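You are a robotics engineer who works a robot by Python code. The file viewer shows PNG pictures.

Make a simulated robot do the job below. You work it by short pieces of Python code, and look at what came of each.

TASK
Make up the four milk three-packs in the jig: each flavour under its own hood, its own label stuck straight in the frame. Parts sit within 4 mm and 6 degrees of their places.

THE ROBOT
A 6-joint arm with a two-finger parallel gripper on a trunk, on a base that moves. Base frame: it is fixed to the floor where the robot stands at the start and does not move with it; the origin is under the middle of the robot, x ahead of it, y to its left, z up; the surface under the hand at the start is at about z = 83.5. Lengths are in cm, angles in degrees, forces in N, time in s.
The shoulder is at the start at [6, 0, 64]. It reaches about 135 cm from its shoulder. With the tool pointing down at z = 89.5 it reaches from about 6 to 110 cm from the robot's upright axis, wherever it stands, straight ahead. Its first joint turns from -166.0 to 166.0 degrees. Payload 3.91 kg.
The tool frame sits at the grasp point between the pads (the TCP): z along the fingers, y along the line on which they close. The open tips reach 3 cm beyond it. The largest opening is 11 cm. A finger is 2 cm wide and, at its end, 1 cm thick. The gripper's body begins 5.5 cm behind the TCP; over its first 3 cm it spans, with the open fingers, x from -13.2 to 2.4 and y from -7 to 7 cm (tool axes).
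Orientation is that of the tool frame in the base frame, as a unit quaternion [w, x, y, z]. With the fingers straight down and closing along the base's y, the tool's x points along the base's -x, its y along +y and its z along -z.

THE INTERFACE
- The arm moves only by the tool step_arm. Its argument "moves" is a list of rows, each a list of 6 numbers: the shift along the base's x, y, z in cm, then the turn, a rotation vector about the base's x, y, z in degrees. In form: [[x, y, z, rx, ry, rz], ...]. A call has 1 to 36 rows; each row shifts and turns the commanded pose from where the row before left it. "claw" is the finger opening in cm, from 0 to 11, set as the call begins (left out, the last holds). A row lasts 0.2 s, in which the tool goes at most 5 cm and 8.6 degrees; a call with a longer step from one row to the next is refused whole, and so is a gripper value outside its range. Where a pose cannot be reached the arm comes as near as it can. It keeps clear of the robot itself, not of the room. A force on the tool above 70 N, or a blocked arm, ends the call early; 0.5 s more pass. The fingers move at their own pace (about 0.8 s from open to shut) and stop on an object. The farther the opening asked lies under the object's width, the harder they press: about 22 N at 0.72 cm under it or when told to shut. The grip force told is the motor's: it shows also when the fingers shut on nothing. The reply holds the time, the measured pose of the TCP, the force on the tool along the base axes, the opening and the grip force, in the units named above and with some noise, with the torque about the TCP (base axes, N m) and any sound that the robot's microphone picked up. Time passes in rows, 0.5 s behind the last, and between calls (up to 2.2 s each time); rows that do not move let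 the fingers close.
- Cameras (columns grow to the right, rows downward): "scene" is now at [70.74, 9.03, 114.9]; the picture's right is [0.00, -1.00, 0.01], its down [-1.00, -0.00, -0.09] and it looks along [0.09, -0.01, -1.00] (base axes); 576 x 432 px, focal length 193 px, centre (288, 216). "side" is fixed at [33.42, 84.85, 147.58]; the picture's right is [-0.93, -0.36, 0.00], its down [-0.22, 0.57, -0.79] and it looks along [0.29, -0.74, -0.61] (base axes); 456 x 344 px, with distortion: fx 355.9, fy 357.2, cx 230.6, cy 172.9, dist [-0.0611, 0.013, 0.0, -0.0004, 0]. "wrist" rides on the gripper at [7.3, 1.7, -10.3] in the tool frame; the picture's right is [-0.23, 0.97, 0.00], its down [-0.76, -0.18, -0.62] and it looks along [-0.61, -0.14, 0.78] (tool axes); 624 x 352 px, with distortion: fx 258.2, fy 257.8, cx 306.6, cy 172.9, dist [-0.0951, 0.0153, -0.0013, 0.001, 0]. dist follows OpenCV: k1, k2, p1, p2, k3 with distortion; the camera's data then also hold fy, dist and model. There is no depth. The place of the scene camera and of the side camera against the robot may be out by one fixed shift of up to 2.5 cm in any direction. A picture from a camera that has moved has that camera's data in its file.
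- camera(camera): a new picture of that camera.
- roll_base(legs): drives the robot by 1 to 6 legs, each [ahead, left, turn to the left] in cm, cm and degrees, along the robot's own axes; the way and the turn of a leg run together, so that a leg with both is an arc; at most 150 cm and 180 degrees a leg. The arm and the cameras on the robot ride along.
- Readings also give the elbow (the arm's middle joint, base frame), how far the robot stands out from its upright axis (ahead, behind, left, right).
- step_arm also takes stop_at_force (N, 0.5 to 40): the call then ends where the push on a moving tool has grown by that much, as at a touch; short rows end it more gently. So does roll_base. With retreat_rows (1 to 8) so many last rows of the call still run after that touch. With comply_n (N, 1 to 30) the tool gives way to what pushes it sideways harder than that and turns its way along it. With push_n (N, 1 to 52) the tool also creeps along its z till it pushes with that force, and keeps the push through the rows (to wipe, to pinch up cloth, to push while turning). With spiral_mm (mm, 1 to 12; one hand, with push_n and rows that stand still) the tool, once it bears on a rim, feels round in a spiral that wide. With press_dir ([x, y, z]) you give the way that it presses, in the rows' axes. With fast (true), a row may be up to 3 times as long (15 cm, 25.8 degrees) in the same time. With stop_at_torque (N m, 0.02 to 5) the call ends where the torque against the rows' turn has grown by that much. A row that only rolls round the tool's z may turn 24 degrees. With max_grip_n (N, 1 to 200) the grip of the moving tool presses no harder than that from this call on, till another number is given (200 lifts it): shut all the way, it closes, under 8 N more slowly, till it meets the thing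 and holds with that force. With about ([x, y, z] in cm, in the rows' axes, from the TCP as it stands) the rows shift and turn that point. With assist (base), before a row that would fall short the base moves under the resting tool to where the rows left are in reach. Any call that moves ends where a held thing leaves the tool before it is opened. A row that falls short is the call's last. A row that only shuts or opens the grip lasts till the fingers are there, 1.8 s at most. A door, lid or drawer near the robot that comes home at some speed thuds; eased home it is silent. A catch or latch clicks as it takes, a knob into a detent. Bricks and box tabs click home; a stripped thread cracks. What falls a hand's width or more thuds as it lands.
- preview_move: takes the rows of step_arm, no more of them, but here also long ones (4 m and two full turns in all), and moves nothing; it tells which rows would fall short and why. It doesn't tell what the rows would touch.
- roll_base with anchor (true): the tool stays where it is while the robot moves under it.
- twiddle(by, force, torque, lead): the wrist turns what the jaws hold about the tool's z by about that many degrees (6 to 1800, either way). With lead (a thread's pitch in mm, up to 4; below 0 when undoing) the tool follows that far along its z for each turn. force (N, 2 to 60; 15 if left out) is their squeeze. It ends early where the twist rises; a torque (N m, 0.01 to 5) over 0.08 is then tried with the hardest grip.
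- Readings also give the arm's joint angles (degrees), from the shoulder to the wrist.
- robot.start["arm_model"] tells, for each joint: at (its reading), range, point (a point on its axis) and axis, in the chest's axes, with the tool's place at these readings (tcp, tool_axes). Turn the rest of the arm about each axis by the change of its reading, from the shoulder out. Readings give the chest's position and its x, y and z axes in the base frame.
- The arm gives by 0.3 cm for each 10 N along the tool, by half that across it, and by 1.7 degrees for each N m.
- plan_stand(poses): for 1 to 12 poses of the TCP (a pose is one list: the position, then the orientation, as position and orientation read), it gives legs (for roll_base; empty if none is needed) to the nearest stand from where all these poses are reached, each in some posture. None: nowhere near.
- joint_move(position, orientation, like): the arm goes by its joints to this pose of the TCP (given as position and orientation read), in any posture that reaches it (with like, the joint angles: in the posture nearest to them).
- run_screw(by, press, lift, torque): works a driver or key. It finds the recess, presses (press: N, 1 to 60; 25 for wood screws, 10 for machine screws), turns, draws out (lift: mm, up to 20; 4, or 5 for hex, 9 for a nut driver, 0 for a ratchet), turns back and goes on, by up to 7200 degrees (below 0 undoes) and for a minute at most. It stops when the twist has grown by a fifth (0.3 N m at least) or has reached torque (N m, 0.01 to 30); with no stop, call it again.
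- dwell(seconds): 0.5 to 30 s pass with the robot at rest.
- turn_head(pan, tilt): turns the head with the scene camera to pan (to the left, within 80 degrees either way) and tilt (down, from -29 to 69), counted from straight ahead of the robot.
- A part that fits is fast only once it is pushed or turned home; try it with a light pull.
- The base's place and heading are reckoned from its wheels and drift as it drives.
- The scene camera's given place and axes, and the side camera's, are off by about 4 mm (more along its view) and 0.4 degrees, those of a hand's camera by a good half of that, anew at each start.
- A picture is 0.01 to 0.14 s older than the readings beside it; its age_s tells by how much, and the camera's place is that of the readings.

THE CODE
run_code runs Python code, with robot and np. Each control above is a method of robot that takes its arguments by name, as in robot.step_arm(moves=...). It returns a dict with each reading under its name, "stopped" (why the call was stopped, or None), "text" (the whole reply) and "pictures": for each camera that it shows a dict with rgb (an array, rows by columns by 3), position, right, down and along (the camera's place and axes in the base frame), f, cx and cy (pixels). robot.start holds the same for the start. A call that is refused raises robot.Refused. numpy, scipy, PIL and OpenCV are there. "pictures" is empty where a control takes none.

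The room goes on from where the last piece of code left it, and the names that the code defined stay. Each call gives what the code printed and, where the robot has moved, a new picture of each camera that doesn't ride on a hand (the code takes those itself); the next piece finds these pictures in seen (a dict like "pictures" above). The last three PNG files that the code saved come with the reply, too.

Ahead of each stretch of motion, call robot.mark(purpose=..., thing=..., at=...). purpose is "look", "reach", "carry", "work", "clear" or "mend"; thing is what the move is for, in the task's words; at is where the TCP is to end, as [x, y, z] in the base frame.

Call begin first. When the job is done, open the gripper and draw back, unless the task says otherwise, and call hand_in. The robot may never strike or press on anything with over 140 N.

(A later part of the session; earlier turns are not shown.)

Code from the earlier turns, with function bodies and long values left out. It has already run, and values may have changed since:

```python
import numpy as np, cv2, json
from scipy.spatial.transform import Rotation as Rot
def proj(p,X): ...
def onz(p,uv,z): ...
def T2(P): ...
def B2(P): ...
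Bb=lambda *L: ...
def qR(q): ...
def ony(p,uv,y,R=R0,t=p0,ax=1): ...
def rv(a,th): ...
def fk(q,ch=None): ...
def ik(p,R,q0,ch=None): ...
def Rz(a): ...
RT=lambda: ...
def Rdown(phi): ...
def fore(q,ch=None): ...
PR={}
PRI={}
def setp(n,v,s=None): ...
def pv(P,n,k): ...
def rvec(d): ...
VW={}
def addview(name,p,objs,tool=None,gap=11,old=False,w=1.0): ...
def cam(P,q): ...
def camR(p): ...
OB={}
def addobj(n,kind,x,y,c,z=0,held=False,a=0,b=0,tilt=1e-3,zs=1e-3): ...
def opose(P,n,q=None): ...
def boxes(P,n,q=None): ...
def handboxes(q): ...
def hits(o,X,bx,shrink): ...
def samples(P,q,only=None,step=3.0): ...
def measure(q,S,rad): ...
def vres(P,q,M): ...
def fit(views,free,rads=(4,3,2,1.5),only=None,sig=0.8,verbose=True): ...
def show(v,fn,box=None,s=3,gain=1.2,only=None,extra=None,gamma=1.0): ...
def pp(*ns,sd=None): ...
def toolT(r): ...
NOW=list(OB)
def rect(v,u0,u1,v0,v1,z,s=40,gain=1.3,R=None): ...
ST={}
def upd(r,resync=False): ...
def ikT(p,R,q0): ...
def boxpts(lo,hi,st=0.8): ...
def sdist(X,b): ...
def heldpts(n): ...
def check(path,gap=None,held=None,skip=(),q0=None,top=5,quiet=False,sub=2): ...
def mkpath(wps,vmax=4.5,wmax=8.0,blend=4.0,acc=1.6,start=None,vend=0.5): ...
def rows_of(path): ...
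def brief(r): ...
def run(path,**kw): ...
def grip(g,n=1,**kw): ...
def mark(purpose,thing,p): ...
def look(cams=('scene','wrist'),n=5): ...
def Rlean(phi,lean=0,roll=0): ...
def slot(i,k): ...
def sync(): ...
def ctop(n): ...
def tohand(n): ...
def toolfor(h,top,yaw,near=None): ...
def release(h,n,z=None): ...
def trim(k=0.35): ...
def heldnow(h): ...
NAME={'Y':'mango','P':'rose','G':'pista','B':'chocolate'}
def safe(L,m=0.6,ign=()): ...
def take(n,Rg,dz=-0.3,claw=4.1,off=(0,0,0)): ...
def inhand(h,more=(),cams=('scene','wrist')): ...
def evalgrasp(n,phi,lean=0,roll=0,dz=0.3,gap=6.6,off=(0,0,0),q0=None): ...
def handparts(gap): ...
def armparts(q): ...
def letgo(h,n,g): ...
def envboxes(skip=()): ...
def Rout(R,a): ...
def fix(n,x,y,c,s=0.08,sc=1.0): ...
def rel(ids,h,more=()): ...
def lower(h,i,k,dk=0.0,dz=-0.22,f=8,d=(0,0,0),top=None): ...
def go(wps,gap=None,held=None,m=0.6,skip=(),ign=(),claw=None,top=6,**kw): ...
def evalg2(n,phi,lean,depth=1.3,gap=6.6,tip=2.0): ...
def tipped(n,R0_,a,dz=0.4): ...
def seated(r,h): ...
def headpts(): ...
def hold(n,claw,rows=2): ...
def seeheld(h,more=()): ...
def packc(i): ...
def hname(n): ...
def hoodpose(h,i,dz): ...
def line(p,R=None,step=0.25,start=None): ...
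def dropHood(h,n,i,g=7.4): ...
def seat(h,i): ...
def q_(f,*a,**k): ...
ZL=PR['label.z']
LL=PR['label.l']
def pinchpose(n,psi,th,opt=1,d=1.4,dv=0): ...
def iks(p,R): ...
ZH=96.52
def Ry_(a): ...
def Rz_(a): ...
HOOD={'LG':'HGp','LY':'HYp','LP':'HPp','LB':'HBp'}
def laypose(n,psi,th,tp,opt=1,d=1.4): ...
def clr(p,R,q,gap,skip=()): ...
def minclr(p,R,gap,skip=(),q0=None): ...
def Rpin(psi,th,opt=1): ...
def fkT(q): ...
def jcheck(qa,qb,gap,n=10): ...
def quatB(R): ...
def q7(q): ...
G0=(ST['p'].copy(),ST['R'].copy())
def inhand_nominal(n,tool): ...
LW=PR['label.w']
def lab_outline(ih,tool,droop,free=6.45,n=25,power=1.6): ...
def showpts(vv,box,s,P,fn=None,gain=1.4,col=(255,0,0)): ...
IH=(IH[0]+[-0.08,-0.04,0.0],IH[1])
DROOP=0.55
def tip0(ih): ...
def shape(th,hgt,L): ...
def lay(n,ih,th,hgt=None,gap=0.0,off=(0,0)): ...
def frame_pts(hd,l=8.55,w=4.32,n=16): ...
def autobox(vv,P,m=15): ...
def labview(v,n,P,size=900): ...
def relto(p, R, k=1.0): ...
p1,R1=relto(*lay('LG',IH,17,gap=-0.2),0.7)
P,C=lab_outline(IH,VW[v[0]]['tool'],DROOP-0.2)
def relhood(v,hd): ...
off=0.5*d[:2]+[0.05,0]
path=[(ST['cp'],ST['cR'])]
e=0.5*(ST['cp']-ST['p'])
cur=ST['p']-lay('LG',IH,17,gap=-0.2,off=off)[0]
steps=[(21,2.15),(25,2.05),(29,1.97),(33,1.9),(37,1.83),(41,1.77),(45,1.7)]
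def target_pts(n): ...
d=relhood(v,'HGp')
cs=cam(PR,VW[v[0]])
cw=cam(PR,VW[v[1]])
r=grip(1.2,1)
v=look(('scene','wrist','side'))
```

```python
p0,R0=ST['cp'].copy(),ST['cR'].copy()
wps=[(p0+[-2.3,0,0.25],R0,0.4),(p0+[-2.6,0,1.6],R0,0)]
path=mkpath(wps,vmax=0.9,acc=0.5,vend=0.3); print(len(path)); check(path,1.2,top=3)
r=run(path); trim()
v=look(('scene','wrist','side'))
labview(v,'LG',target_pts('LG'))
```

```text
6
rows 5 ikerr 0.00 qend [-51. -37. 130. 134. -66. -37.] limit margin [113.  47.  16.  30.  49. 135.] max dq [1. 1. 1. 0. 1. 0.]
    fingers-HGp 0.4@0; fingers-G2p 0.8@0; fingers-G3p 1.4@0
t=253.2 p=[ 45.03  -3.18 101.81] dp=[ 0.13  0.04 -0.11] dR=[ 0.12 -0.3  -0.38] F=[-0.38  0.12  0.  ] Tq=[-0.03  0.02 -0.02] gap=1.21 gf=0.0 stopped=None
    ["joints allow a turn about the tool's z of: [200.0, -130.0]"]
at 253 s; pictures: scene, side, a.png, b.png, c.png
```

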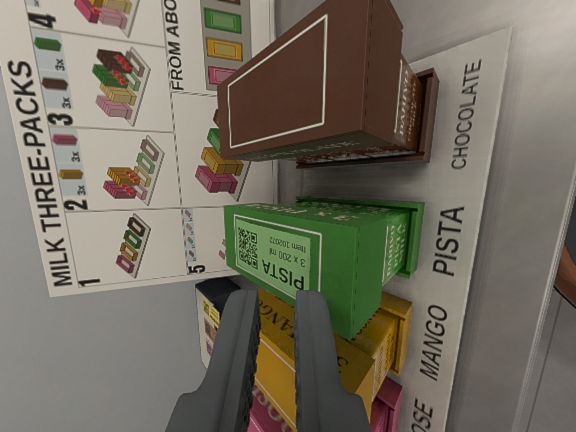

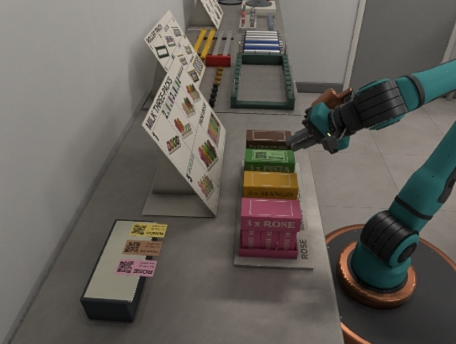

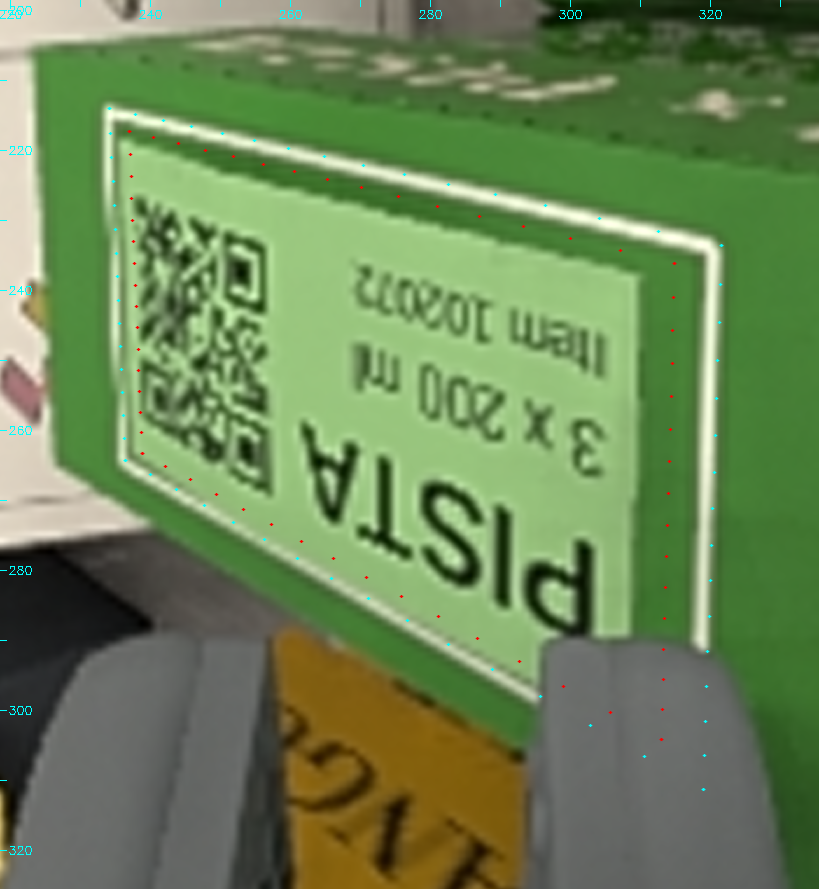

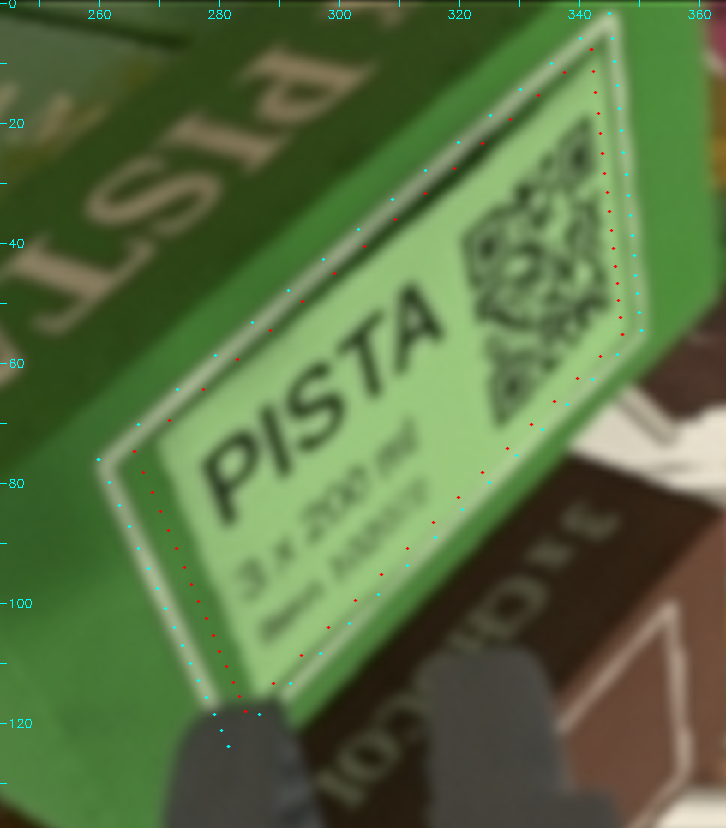

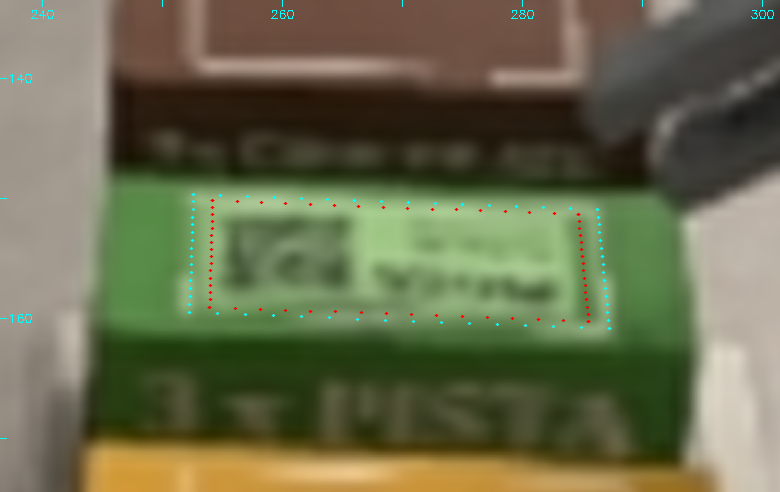

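```python
def labfit(n,v,quiet=False):
    hd=HOOD[n]; m=n+'p'
    if m not in OB:
        addobj(m,'label',PR[hd+'.x'],PR[hd+'.y'],PR[hd+'.c'],z=ZH+0.1-ZL,zs=0.2); 
    if m not in NOW: NOW.append(m)
    PRI[m+'.x']=(PR[hd+'.x'],0.5); PRI[m+'.y']=(PR[hd+'.y'],0.5); PRI[m+'.c']=(PR[hd+'.c'],3); PRI[m+'.z']=(ZH+0.1-ZL,0.2); PRI[m+'.b']=(0,0.001)
    for vv in v:
        if m not in VW[vv]['objs']: VW[vv]['objs'].append(m)
    d=relhood(v,hd)
    fit(v[:2],[m],only=[m],rads=(3,2,1.5,1.2)); 
    o=np.array([PR[m+'.x']-PR[hd+'.x']-d[0],PR[m+'.y']-PR[hd+'.y']-d[1],PR[m+'.z']+ZL-np.ravel(ctop(hd))[2]-d[2],PR[m+'.c']-PR[hd+'.c']-d[3]])
    print('label vs hood (du,dv,dz,yaw)',np.round(o,2)); return o
o=labfit('LG',v)
show(v[0],'a.png',(220,200,340,320),7,only=['LGp']); show(v[1],'b.png',(245,0,365,130),7,only=['LGp'])
```

```text
fit {'sc55': (191, 0.46), 'wr55': (163, 0.21)}
hood seen off by [-0.   -0.01  0.06  0.28]
fit {'sc55': (54, 0.38), 'wr55': (40, 0.22)}
label vs hood (du,dv,dz,yaw) [ 0.12 -0.13  0.2   0.82]
at 253 s; pictures: a.png, b.png
```

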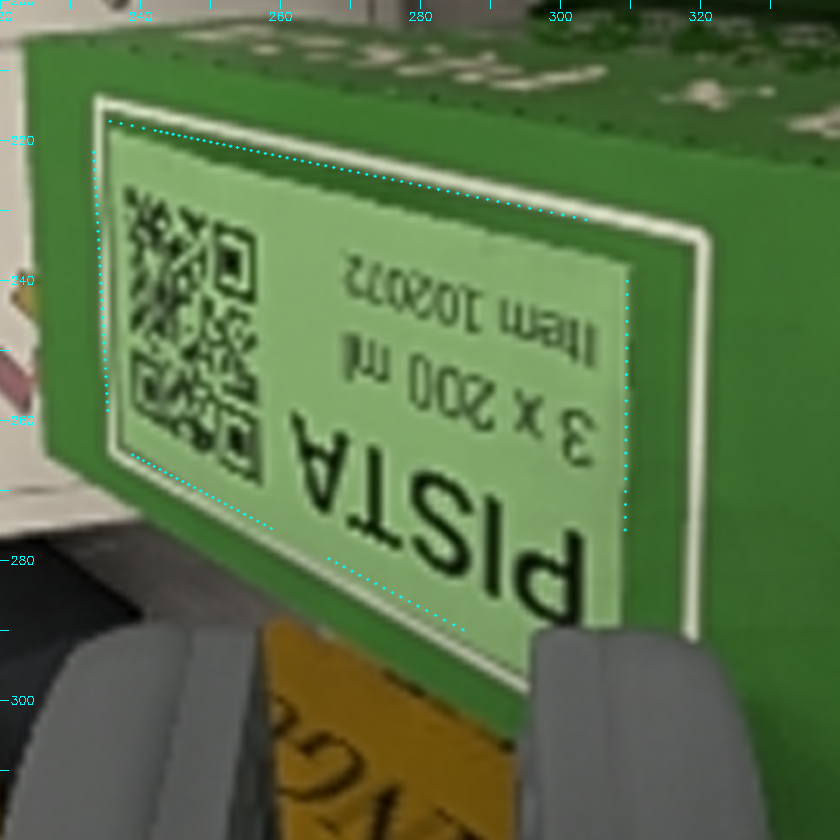

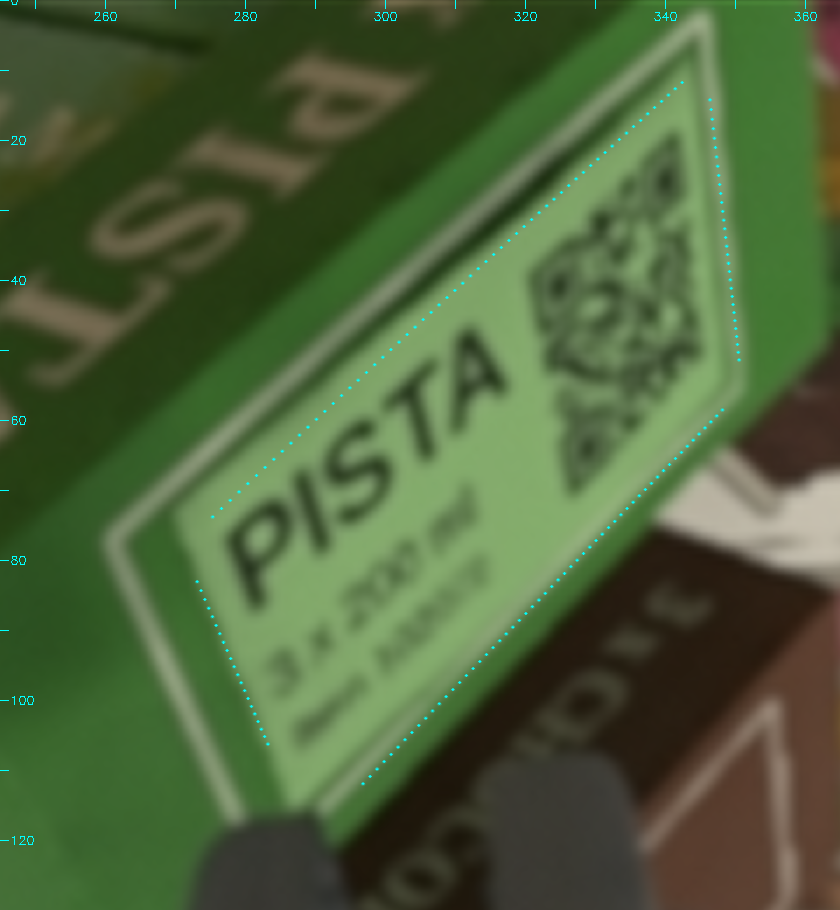

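```python
from scipy.optimize import least_squares
def cornerfit(n,obs,d=np.zeros(4)):
    hd=HOOD[n]; c0=np.ravel(ctop(hd))+d[:3]; cy=PR[hd+'.c']+d[3]
    K={'fr':(1,-1),'fl':(1,1),'nr':(-1,-1),'nl':(-1,1)}
    def res(x):
        out=[]
        for vv,k,uv in obs:
            X=c0+x[:3]+Rz_(cy+x[3])@np.array([K[k][0]*LL/2,K[k][1]*LW/2,0])
            out+=list(np.asarray(proj(cam(PR,VW[vv]),X[None]))[0,:2]-uv)
        return np.array(out+[(x[2]-0.1)/0.2])
    s=least_squares(res,np.zeros(4)); print('du dv dz yaw',np.round(s.x,2),'res',np.round(s.fun,1)); return s.x
cornerfit('LG',[(v[0],'fr',(235.6,218.7)),(v[0],'nr',(310,237.3)),(v[0],'fl',(237.5,263)),(v[1],'fl',(343,8)),(v[1],'nl',(269.8,73)),(v[1],'fr',(348,55))],np.array([0,0,0.06,0.2]))
NOW.remove('LGp')
FP=np.array(handparts(0.0)['fingers'][0]); print(np.unique(np.round(FP[FP[:,2]>0],2),axis=0))
for psi,th in ((0,45),(0,55),(10,50),(20,45)):
    R=Rz_(-psi)@Rpin(0,th)
    for u in (55.2,48.0):
        p=np.array([u,-4.25,96.6])-R@np.array([0,-0.9,2.9]); print(psi,th,u,[np.round(q).astype(int).tolist() for q in iks(p,R) if q[4]<0], clr(p,R,[q for q in iks(p,R) if q[4]<0][0],0.0) if [q for q in iks(p,R) if q[4]<0] else '')
```

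```text
du dv dz yaw [ 0.14  0.03  0.04 -0.47] res [-0.6 -1.3  1.7 -0.4 -0.7  0.2  1.4 -1.1 -1.3  0.2  1.2 -0.5 -0.3]
[[-1.05 -1.5   0.01]
 [-1.05 -1.5   0.6 ]
 [-1.05 -1.    0.01]
 [-1.05 -1.    0.6 ]
 [-1.05 -0.5   0.01]
 [-1.05 -0.5   0.6 ]
 [-1.05  0.    0.01]
 [-1.05 -0.    0.6 ]
 [-1.05  0.5   0.01]
 [-1.05  0.5   0.6 ]
 [-1.05  1.    0.01]
 [-1.05  1.    0.6 ]
 [-1.05  1.5   0.01]
 [-1.05  1.5   0.6 ]
 [-1.   -1.    0.6 ]
 [-1.   -1.    1.08]
 [-1.   -1.    1.56]
 [-1.   -1.    2.04]
 [-1.   -1.    2.52]
 [-1.   -1.    3.  ]
 [-1.   -0.5   0.6 ]
 [-1.   -0.5   1.08]
 [-1.   -0.5   1.56]
 [-1.   -0.5   2.04]
 [-1.   -0.5   2.52]
 [-1.   -0.5   3.  ]
 [-1.   -0.    0.6 ]
 [-1.   -0.    1.08]
 [-1.   -0.    1.56]
 [-1.   -0.    2.04]
 [-1.   -0.    2.52]
 [-1.    0.    3.  ]
 [-1.    0.5   0.6 ]
 [-1.    0.5   1.08]
 [-1.    0.5   1.56]
 [-1.    0.5   2.04]
 [-1.    0.5   2.52]
 [-1.    0.5   3.  ]
 [-1.    1.    0.6 ]
 [-1.    1.    1.08]
 [-1.    1.    1.56]
 [-1.    1.    2.04]
 [-1.    1.    2.52]
 [-1.    1.    3.  ]
 [-0.52 -1.5   0.01]
 [-0.52 -1.5   0.6 ]
 [-0.52 -1.    0.6 ]
 [-0.52 -0.5   0.6 ]
 [-0.52 -0.    0.01]
 [-0.52 -0.    0.6 ]
 [-0.52  0.5   0.6 ]
 [-0.52  1.    0.6 ]
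 [-0.52  1.5   0.01]
 [-0.52  1.5   0.6 ]
 [-0.5  -1.    0.6 ]
 [-0.5  -1.    1.08]
 [-0.5  -1.    1.56]
 [-0.5  -1.    2.04]
 [-0.5  -1.    2.52]
 [-0.5  -1.    3.  ]
 [-0.5  -0.5   0.6 ]
 [-0.5  -0.5   3.  ]
 [-0.5  -0.    0.6 ]
 [-0.5   0.    1.08]
 [-0.5   0.    1.56]
 [-0.5   0.    2.04]
 [-0.5  -0.    2.52]
 [-0.5  -0.    3.  ]
 [-0.5   0.5   0.6 ]
 [-0.5   0.5   3.  ]
 [-0.5   1.    0.6 ]
 [-0.5   1.    1.08]
 [-0.5   1.    1.56]
 [-0.5   1.    2.04]
 [-0.5   1.    2.52]
 [-0.5   1.    3.  ]
 [ 0.   -1.5   0.01]
 [ 0.   -1.5   0.6 ]
 [ 0.   -1.    0.6 ]
 [ 0.   -1.    1.08]
 [ 0.   -1.    1.56]
 [ 0.   -1.    2.04]
 [ 0.   -1.    2.52]
 [ 0.   -1.    3.  ]
 [ 0.   -0.5   0.6 ]
 [ 0.   -0.5   3.  ]
 [ 0.   -0.    0.01]
 [ 0.   -0.    0.6 ]
 [ 0.    0.    1.08]
 [ 0.   -0.    1.56]
 [ 0.    0.    2.04]
 [ 0.   -0.    2.52]
 [ 0.   -0.    3.  ]
 [ 0.    0.5   0.6 ]
 [ 0.    0.5   3.  ]
 [ 0.    1.    0.6 ]
 [ 0.    1.    1.08]
 [ 0.    1.    1.56]
 [ 0.    1.    2.04]
 [ 0.    1.    2.52]
 [ 0.    1.    3.  ]
 [ 0.    1.5   0.01]
 [ 0.    1.5   0.6 ]
 [ 0.5  -1.    0.6 ]
 [ 0.5  -1.    1.08]
 [ 0.5  -1.    1.56]
 [ 0.5  -1.    2.04]
 [ 0.5  -1.    2.52]
 [ 0.5  -1.    3.  ]
 [ 0.5  -0.5   0.6 ]
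 [ 0.5  -0.5   3.  ]
 [ 0.5   0.    0.6 ]
 [ 0.5   0.    1.08]
 [ 0.5  -0.    1.56]
 [ 0.5   0.    2.04]
 [ 0.5   0.    2.52]
 [ 0.5   0.    3.  ]
 [ 0.5   0.5   0.6 ]
 [ 0.5   0.5   3.  ]
 [ 0.5   1.    0.6 ]
 [ 0.5   1.    1.08]
 [ 0.5   1.    1.56]
 [ 0.5   1.    2.04]
 [ 0.5   1.    2.52]
 [ 0.5   1.    3.  ]
 [ 0.53 -1.5   0.01]
 [ 0.53 -1.5   0.6 ]
 [ 0.53 -1.    0.6 ]
 [ 0.53 -0.5   0.6 ]
 [ 0.53  0.    0.01]
 [ 0.53 -0.    0.6 ]
 [ 0.53  0.5   0.6 ]
 [ 0.53  1.    0.6 ]
 [ 0.53  1.5   0.01]
 [ 0.53  1.5   0.6 ]
 [ 1.   -1.    0.6 ]
 [ 1.   -1.    1.08]
 [ 1.   -1.    1.56]
 [ 1.   -1.    2.04]
 [ 1.   -1.    2.52]
 [ 1.   -1.    3.  ]
 [ 1.   -0.5   0.6 ]
 [ 1.   -0.5   1.08]
 [ 1.   -0.5   1.56]
 [ 1.   -0.5   2.04]
 [ 1.   -0.5   2.52]
 [ 1.   -0.5   3.  ]
 [ 1.   -0.    0.6 ]
 [ 1.   -0.    1.08]
 [ 1.    0.    1.56]
 [ 1.    0.    2.04]
 [ 1.   -0.    2.52]
 [ 1.    0.    3.  ]
 [ 1.    0.5   0.6 ]
 [ 1.    0.5   1.08]
 [ 1.    0.5   1.56]
 [ 1.    0.5   2.04]
 [ 1.    0.5   2.52]
 [ 1.    0.5   3.  ]
 [ 1.    1.    0.6 ]
 [ 1.    1.    1.08]
 [ 1.    1.    1.56]
 [ 1.    1.    2.04]
 [ 1.    1.    2.52]
 [ 1.    1.    3.  ]
 [ 1.05 -1.5   0.01]
 [ 1.05 -1.5   0.6 ]
 [ 1.05 -1.    0.01]
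 [ 1.05 -1.    0.6 ]
 [ 1.05 -0.5   0.01]
 [ 1.05 -0.5   0.6 ]
 [ 1.05  0.    0.01]
 [ 1.05  0.    0.6 ]
 [ 1.05  0.5   0.01]
 [ 1.05  0.5   0.6 ]
 [ 1.05  1.    0.01]
 [ 1.05  1.    0.6 ]
 [ 1.05  1.5   0.01]
 [ 1.05  1.5   0.6 ]]
0 45 55.2 [] 
0 45 48.0 [] 
0 55 55.2 [] 
0 55 48.0 [] 
10 50 55.2 [[-31, -29, 127, 159, -47, -57]] fingers-HGp -0.1 fingers-G1p 0.3 fingers-G3p 1.3
10 50 48.0 [[-35, -37, 131, 157, -52, -53]] fingers-HGp -0.1 fingers-G2p 0.3 fingers-G3p 1.3
20 45 55.2 [[-37, -29, 128, 143, -49, -34]] fingers-HGp -0.1 fingers-G1p 0.3 fingers-G3p 1.2 body-HGp 2.8
20 45 48.0 [[-43, -36, 132, 142, -56, -31]] fingers-HGp -0.1 fingers-G2p 0.3 fingers-G3p 1.3
at 253 s; pictures: none, as the robot has not moved
```

```python
CP=np.array([0,-0.9,2.9])
def patpose(n,du,hgt,R,off=(0,0)):
    hd=HOOD[n]; return np.array([PR[hd+'.x']+du+off[0],PR[hd+'.y']+off[1],ZH+0.08+hgt])-R@CP
Rpat=Rz_(-45)@Rpin(0,45)
DU=[2.9,1.45,0,-1.45,-2.9]
off=(0.14,0.03)
ps=patpose('LG',DU[0],0.7,Rpat,off)
wps=[(patpose('LG',0.5,2.2,Rpat,off),Rpat,1.5),(ps,Rpat,0)]
mark('work','pista label',patpose('LG',DU[-1],0,Rpat,off))
go(wps,1.2,claw=0,vmax=2.0,m=0.05)
def pat(nxt,F=5,depth=1.2):
    dn=[[0,0,-0.15,0,0,0]]*int(round(depth/0.15))
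    if nxt is None: ret=[[0,0,0.5,0,0,0],[0,0,0.8,0,0,0]]
    else:
        d=np.ravel(B2(np.r_[nxt[:2]-ST['p'][:2],0]))
        ret=[[0,0,0.5,0,0,0],[float(d[0])*0.55,float(d[1])*0.55,0.15,0,0,0],[float(d[0])*0.45,float(d[1])*0.45,-0.15,0,0,0]]
    r=robot.step_arm(moves=dn+ret,stop_at_force=F,retreat_rows=len(ret))
    R=ST['cR'].copy(); upd(r,True); ST['cR']=R
    print(round(r['time'],1),np.round(ST['p']+ST['R']@CP,2),r['stopped'],[l for l in r['text'].split('\n') if 'sound' in l or 'touch' in l or 'heard' in l])
    return r
r=pat(patpose('LG',DU[1],0,Rpat,off)); print(r['text'])
```

```text
rows 7 ikerr 0.00 qend [-44. -23. 124. 134. -70.  -5.] limit margin [113.  47.  17.  30.  43. 136.] max dq [1. 2. 1. 1. 2. 7.]
    fingers-HGp 0.2@7; fingers-G1p 0.6@7; fingers-G3p 0.6@7; fingers-G2p 2.2@3; head-HGp 3.2@7; body-HYp 3.5@7
t=255.7 p=[ 53.6   -3.26 100.13] dp=[-0.07 -0.05  0.14] dR=[-0.21  0.06  0.18] F=[-0.63 -0.01 -0.2 ] Tq=[ 0.01 -0.01 -0.01] gap=0.01 gf=15.7 stopped=None
    ["joints allow a turn about the tool's z of: [170.0, -160.0]"]
258.8 [53.24 -4.22 97.22] None ['a touch in row 8; it went on from row 9']
time: 258.8
position: [50.87, 12.29, 99.9]
orientation: [0.33, 0.79, 0.477, 0.197]
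ft_force: [0.5, 0.7, 0.4]
ft_torque: [-0.01, -0.01, 0.0]
finger_gap: 0.01
finger_force: 16.0
joint angles: [-45.2, -24.8, 0.0, 125.2, 133.9, -70.7, -4.5]
elbow: [-0.55, -19.54, 119.55]
joints allow a turn about the tool's z of: [170.0, -160.0]
a touch in row 8; it went on from row 9
robot x, y, heading: [7.83, -5.01, 0.1]
stands out: [45.8, 30.5, 31.3, 30.5]
chest position: [14.06, -5.02, 63.96]
chest axes: [[1.0, -0.0005, -0.001], [0.0005, 1.0, 0.0001], [0.001, -0.0001, 1.0]]
head pan, tilt: [0.0, 30.2]
at 259 s; pictures: scene, side
```

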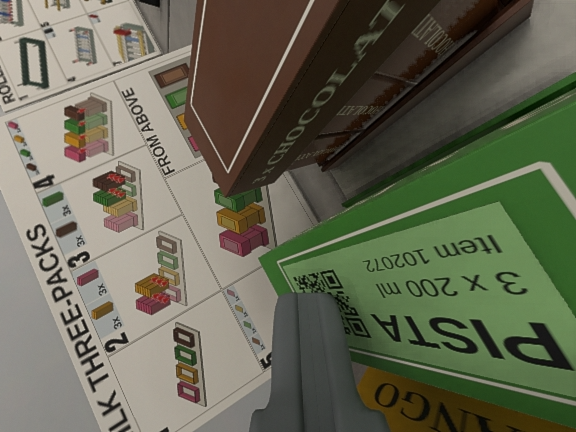

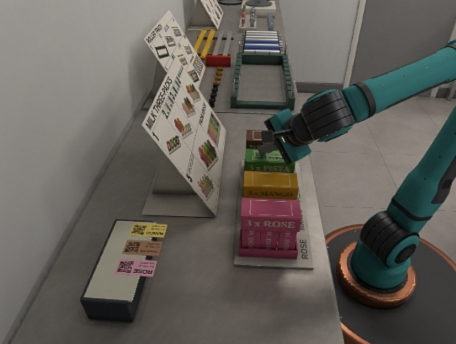

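```python
def pat(nxt,F=5,depth=1.2,st=0.2):
    dn=[[0,0,-st,0,0,0]]*int(round(depth/st))
    if nxt is None: ret=[[0,0,0.6,0,0,0],[0,0,1.4,0,0,0]]
    else:
        d=np.ravel(B2(np.r_[nxt[:2]-ST['p'][:2],0]))
        ret=[[0,0,0.45,0,0,0],[float(d[0]),float(d[1]),0.05,0,0,0]]
    r=robot.step_arm(moves=dn+ret,stop_at_force=F,retreat_rows=len(ret))
    R=ST['cR'].copy(); upd(r,True); ST['cR']=R
    t=[l for l in r['text'].split('\n') if 'sound' in l or 'touch' in l or 'heard' in l]
    print(round(r['time'],1),np.round(ST['p']+ST['R']@CP,2),r['stopped'],t)
    assert any('touch' in l for l in t)
    return r
for k in (2,3,4): pat(patpose('LG',DU[k],0,Rpat,off))
pat(None)
v=look(('scene','wrist','side'))
labview(v,'LG',target_pts('LG'))
```

```text
261.1 [51.78 -4.32 97.13] None ['a touch in row 5; it went on from row 7']
263.7 [50.31 -4.22 97.17] None ['a touch in row 6; it went on from row 7']
266.2 [48.95 -4.23 97.33] None ['a touch in row 5; it went on from row 7']
268.7 [48.95 -4.05 98.65] None ['a touch in row 5; it went on from row 7']
at 269 s; pictures: scene, side, a.png, b.png, c.png
```

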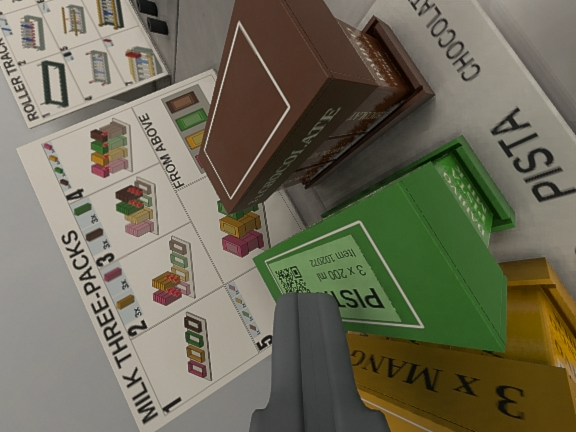

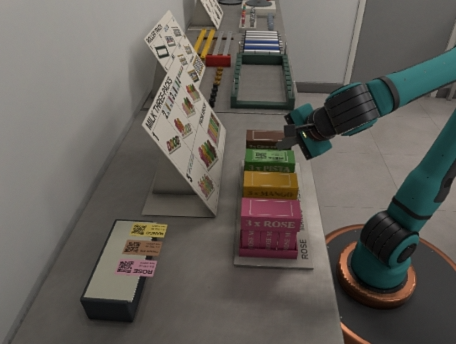

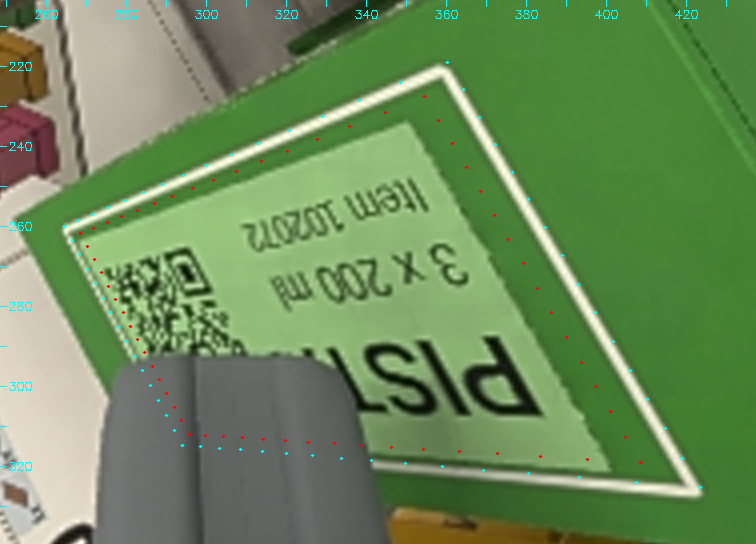

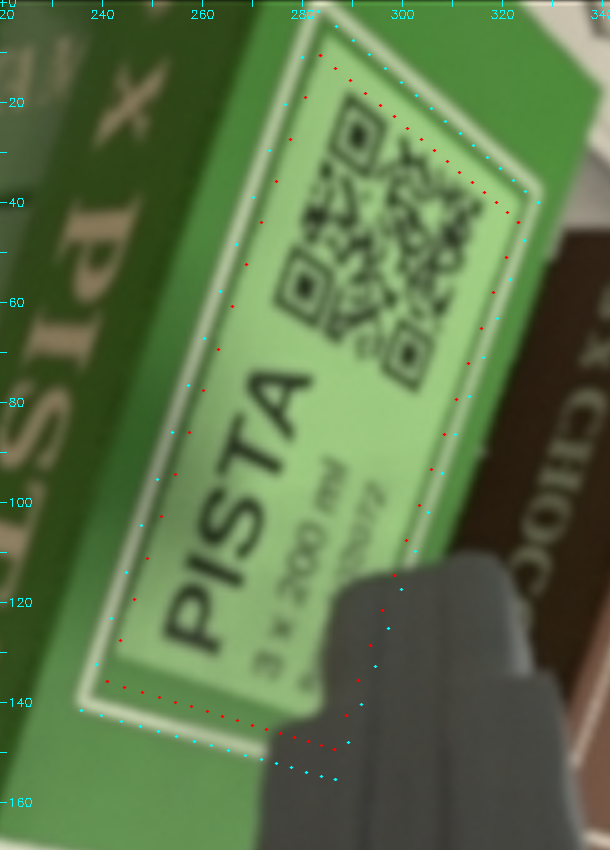

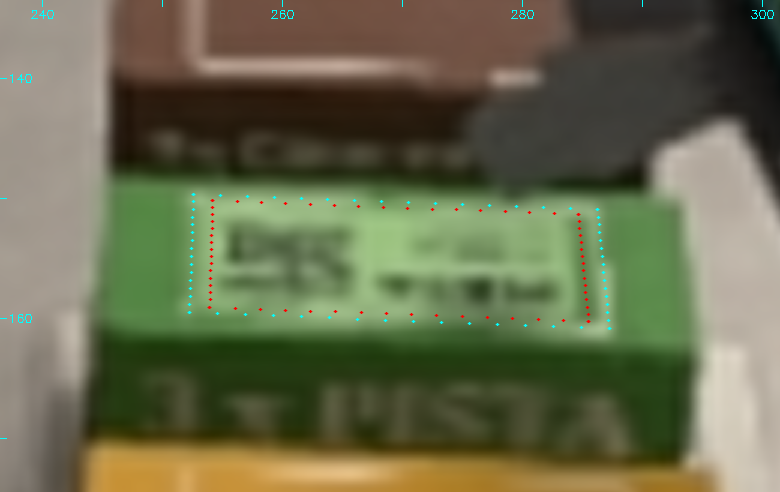

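```python
d=relhood(v,'HGp')
cornerfit('LG',[(v[0],'fr',(268,262.5)),(v[0],'nr',(350.5,233.8)),(v[0],'nl',(401,321)),(v[1],'fl',(285,7)),(v[1],'fr',(323.5,41)),(v[1],'nl',(242.5,130.5))],d)
def tolabel(n,psi,th=5,d=1.3):
    pg,Rg=pinchpose(n,psi,th,1,d)
    pre=pg-4.5*Rg[:,2]
    return pg,Rg,pre
pg,Rg,pre=tolabel('LP',22)
Rm=Rpin(35,28)
wps=[(ST['cp']+[0,2,3],ST['cR'],2.0),(np.array([52,20,104.]),Rm,6.0),(np.array([60,30,100.]),Rpin(25,15),4.0),(pre-1.5*Rg[:,2]+[0,0,0.5],Rg,1.5),(pre,Rg,0)]
path=mkpath(wps,vmax=4.0); check(path,2.6,top=8)
print(robot.preview_move(moves=rows_of(path))['text'])
```

```text
fit {'sc56': (198, 0.33), 'wr56': (176, 0.23)}
hood seen off by [0.06 0.06 0.01 0.44]
du dv dz yaw [ 0.23 -0.01  0.   -1.18] res [-1.2  0.1  0.2 -1.6  0.9  0.3  0.4 -1.4  1.2 -0.6 -1.2  0.1 -0.5]
rows 15 ikerr 0.00 qend [-68.   8. 119.  83. -74.  35.] limit margin [ 89.  55.  21.  29.  27. 137.] max dq [6. 3. 2. 6. 3. 7.]
    fingers-HGp 1.1@0; fingers-G2p 1.4@0; fingers-G3p 1.6@0; body-table 2.5@15; fingers-LP 2.8@15; wrist-table 3.0@15; fingers-HPp 3.8@6.5; fingers-HYp 4.0@4
every row is in reach
at 269 s; pictures: scene, side
```

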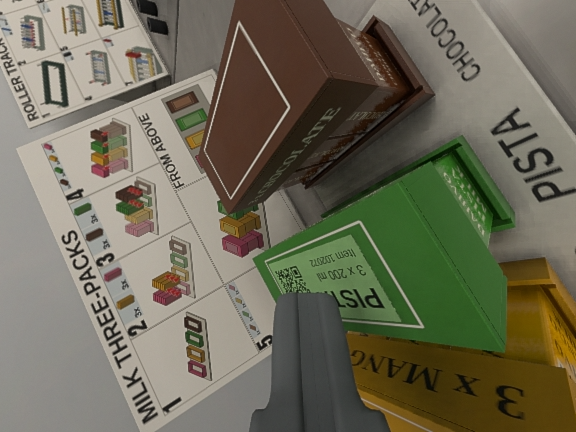

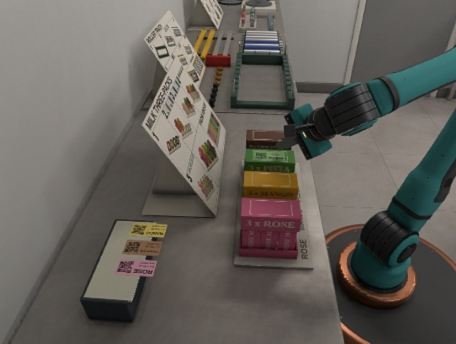

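```python
wps=[(ST['cp']+[0,2,3],ST['cR'],2.0),(np.array([52,20,104.]),Rm,6.0),(np.array([60,30,100.]),Rpin(25,15),4.0),(pre-1.0*Rg[:,2]+[0,0,0.1],Rg,1.5),(pg,Rg,0)]
path=mkpath(wps,vmax=4.0,acc=1.3)
print(np.round(np.array([p for p,R in path[-8:]]),1))
mark('reach','rose label',pg)
go(wps,2.6,claw=2.6,vmax=4.0,acc=1.3)
v=look(('scene','wrist','side')); vpre=v
show(v[0],'a.png',(200,100,380,400),3); show(v[1],'b.png',(220,10,400,220),4); show(v[2],'c.png',(60,184,300,344),4)
print(ST['p']-pg)
```

```text
[[ 58.1  27.6 100.9]
 [ 60.7  29.6  98.9]
 [ 63.3  30.1  96.1]
 [ 65.9  30.1  93.2]
 [ 68.4  29.8  91.2]
 [ 70.7  28.9  90.9]
 [ 72.1  28.3  90.7]
 [ 72.7  28.1  90.7]]
rows 17 ikerr 0.00 qend [-64.  10. 117.  81. -70.  36.] limit margin [ 89.  55.  21.  29.  27. 136.] max dq [6. 3. 2. 5. 3. 6.]
    fingers-HGp 1.1@0; fingers-block 1.2@17; fingers-LP 1.2@15.5; fingers-G2p 1.4@0; fingers-G3p 1.6@0; body-table 2.2@17
t=272.9 p=[72.97 28.06 90.79] dp=[ 0.25 -0.01  0.12] dR=[-0.17 -0.14 -0.31] F=[ 0.4   0.29 -0.5 ] Tq=[-0.01 -0.01  0.02] gap=2.6 gf=0.1 stopped=None
    ["joints allow a turn about the tool's z of: [130.0, -200.0]"]
[ 0.25 -0.01  0.12]
at 273 s; pictures: scene, side, a.png, b.png, c.png
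```

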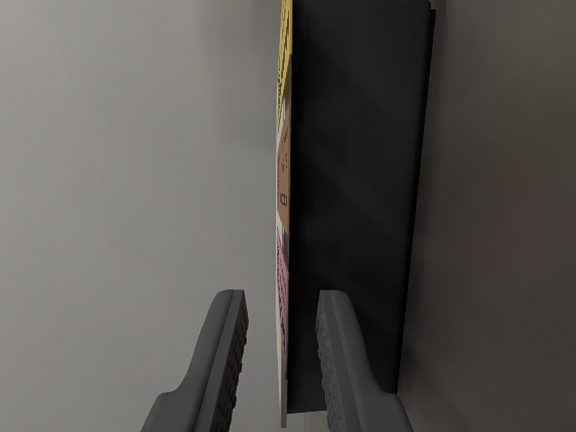

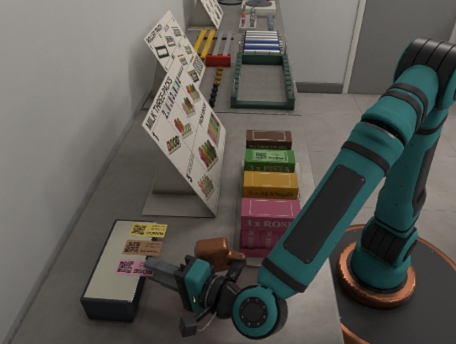

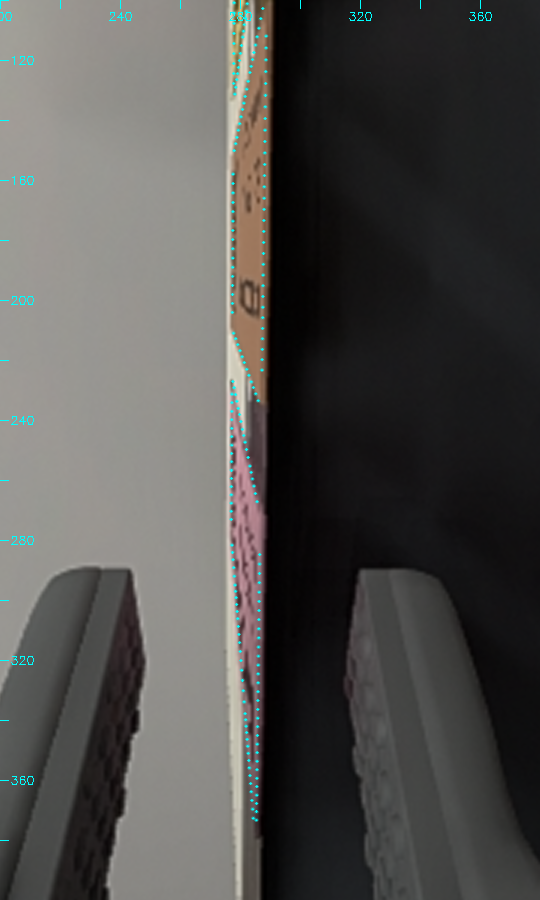

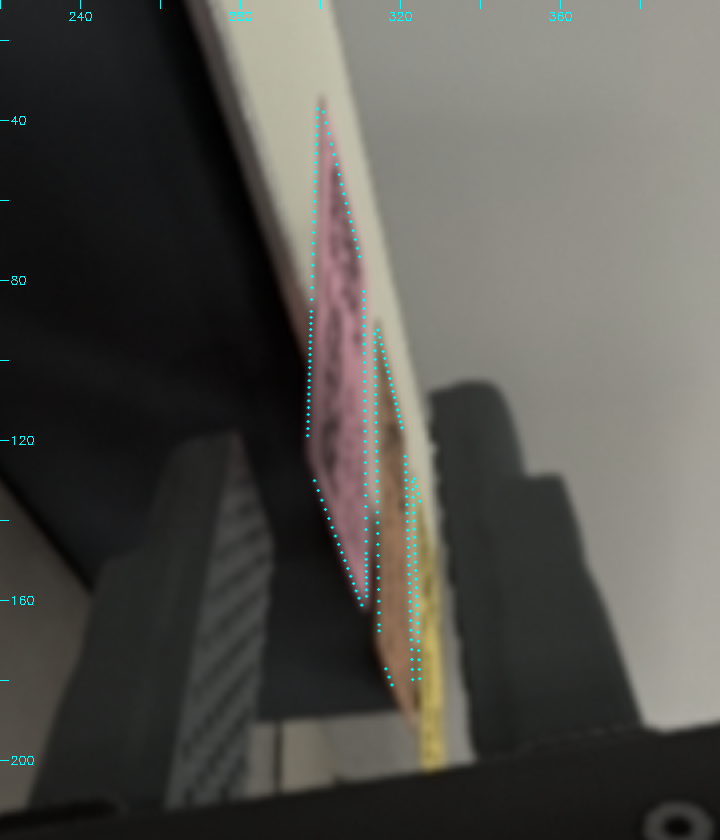

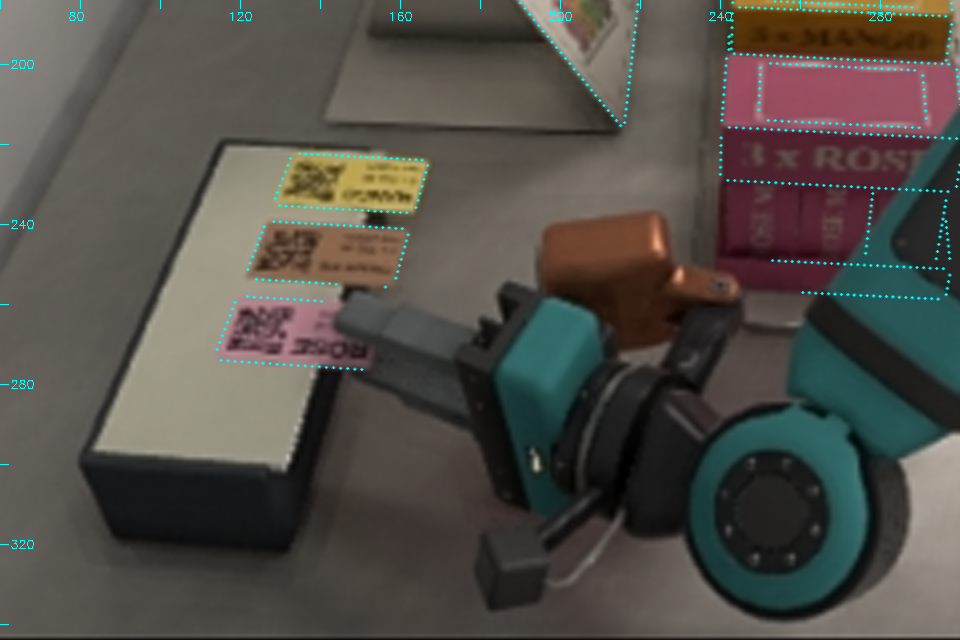

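```python
def pinch_carry(n,psi,gap=0.9,via=None):
    global IH,G0
    Gopen=(ST['p'].copy(),ST['R'].copy())
    r=grip(0,1); assert ST['gap']<0.3
    IH=inhand_nominal(n,Gopen); IH=(IH[0]+[0,-0.04,0],IH[1]); print(IH[0],tip0(IH))
    NOW.remove(n)
    far=np.array([PR[n+'.x']+LL/2,PR[n+'.y'],ZL])
    R1=Ry_(6)@ST['cR']; p1=far+Ry_(6)@(ST['cp']-far)+[0,0,0.5]
    path=line(p1,R1,0.35); path+=line(p1+[-0.3,0,2.0],Ry_(3)@R1,0.7,start=path[-1])[1:]
    phv,Rhv=lay(n,IH,17,gap=gap,off=(-0.1,0)); Rm=Rpin(psi,22)
    wps=[(path[-1][0]+[-2,0,5],Rm,3.0)]+[(np.array(x,float),Rm,b) for x,b in via]+[(np.r_[phv[:2]+[0.5,2],103.6],Rm,2.0),(phv,Rhv,0)]
    path+=mkpath(wps,vmax=4.0,start=path[-1])[1:]
    L,Q,e=check(path,0.05,top=6); safe(L,0.6,('fingers-block',)); assert e<0.05
    pvw=robot.preview_move(moves=rows_of(path))['text']; assert 'every row' in pvw,pvw
    mark('carry',NAME[n[1]]+' label',lay(n,IH,45,1.7)[0])
    r=run(path); assert not r['stopped']; trim()
    v=look(('scene','wrist','side'))
    P,C=lab_outline(IH,VW[v[0]]['tool'],DROOP,free=tip0(IH)[1]); print(np.round(C,2), ctop(HOOD[n]))
    labview(v,n,P); return v
v=pinch_carry('LP',22,via=[((57,25,104),5.0)])
d=relhood(v,'HPp')
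```

```text
t=273.6 p=[72.94 28.02 90.89] dp=[ 0.14 -0.04  0.18] dR=[-0.11 -0.09 -0.2 ] F=[0.74 0.71 1.2 ] Tq=[ 0.03 -0.08 -0.17] gap=0.01 gf=22.0 stopped=None
    ['mean force: [0.22, 0.16, 0.37]', "joints allow a turn about the tool's z of: [130.0, -200.0]"]
[ 0.9  -0.04  5.14] (array([ 0.03, -0.04,  3.  ]), np.float64(6.17614060167282))
rows 20 ikerr 0.00 qend [-79. -20. 131. 103. -81.  13.] limit margin [ 85.  64.  16.  56.  34. 136.] max dq [2. 3. 3. 6. 2. 7.]
    fingers-block 1.0@0; fingers-LB 2.1@4; body-table 2.2@0; fingers-HPp 2.3@20; wrist-table 2.6@0; fingers-P3p 2.6@20
t=278.8 p=[ 47.06  15.75 100.64] dp=[-0.2  -0.13 -0.  ] dR=[0.15 0.29 0.09] F=[-0.54 -0.04  0.  ] Tq=[-0.02  0.01  0.  ] gap=0.04 gf=21.9 stopped=None
    ["joints allow a turn about the tool's z of: [160.0, -180.0]"]
[[ 55.42  16.53  97.42]
 [ 55.39  12.65  97.41]
 [ 48.23  16.57 100.24]
 [ 48.21  12.69 100.23]] [51.86 14.73 96.49]
fit {'sc58': (287, 0.4), 'wr58': (179, 0.79)}
hood seen off by [ 0.   -0.05  0.05  0.29]
at 279 s; pictures: scene, side, a.png, b.png, c.png
```

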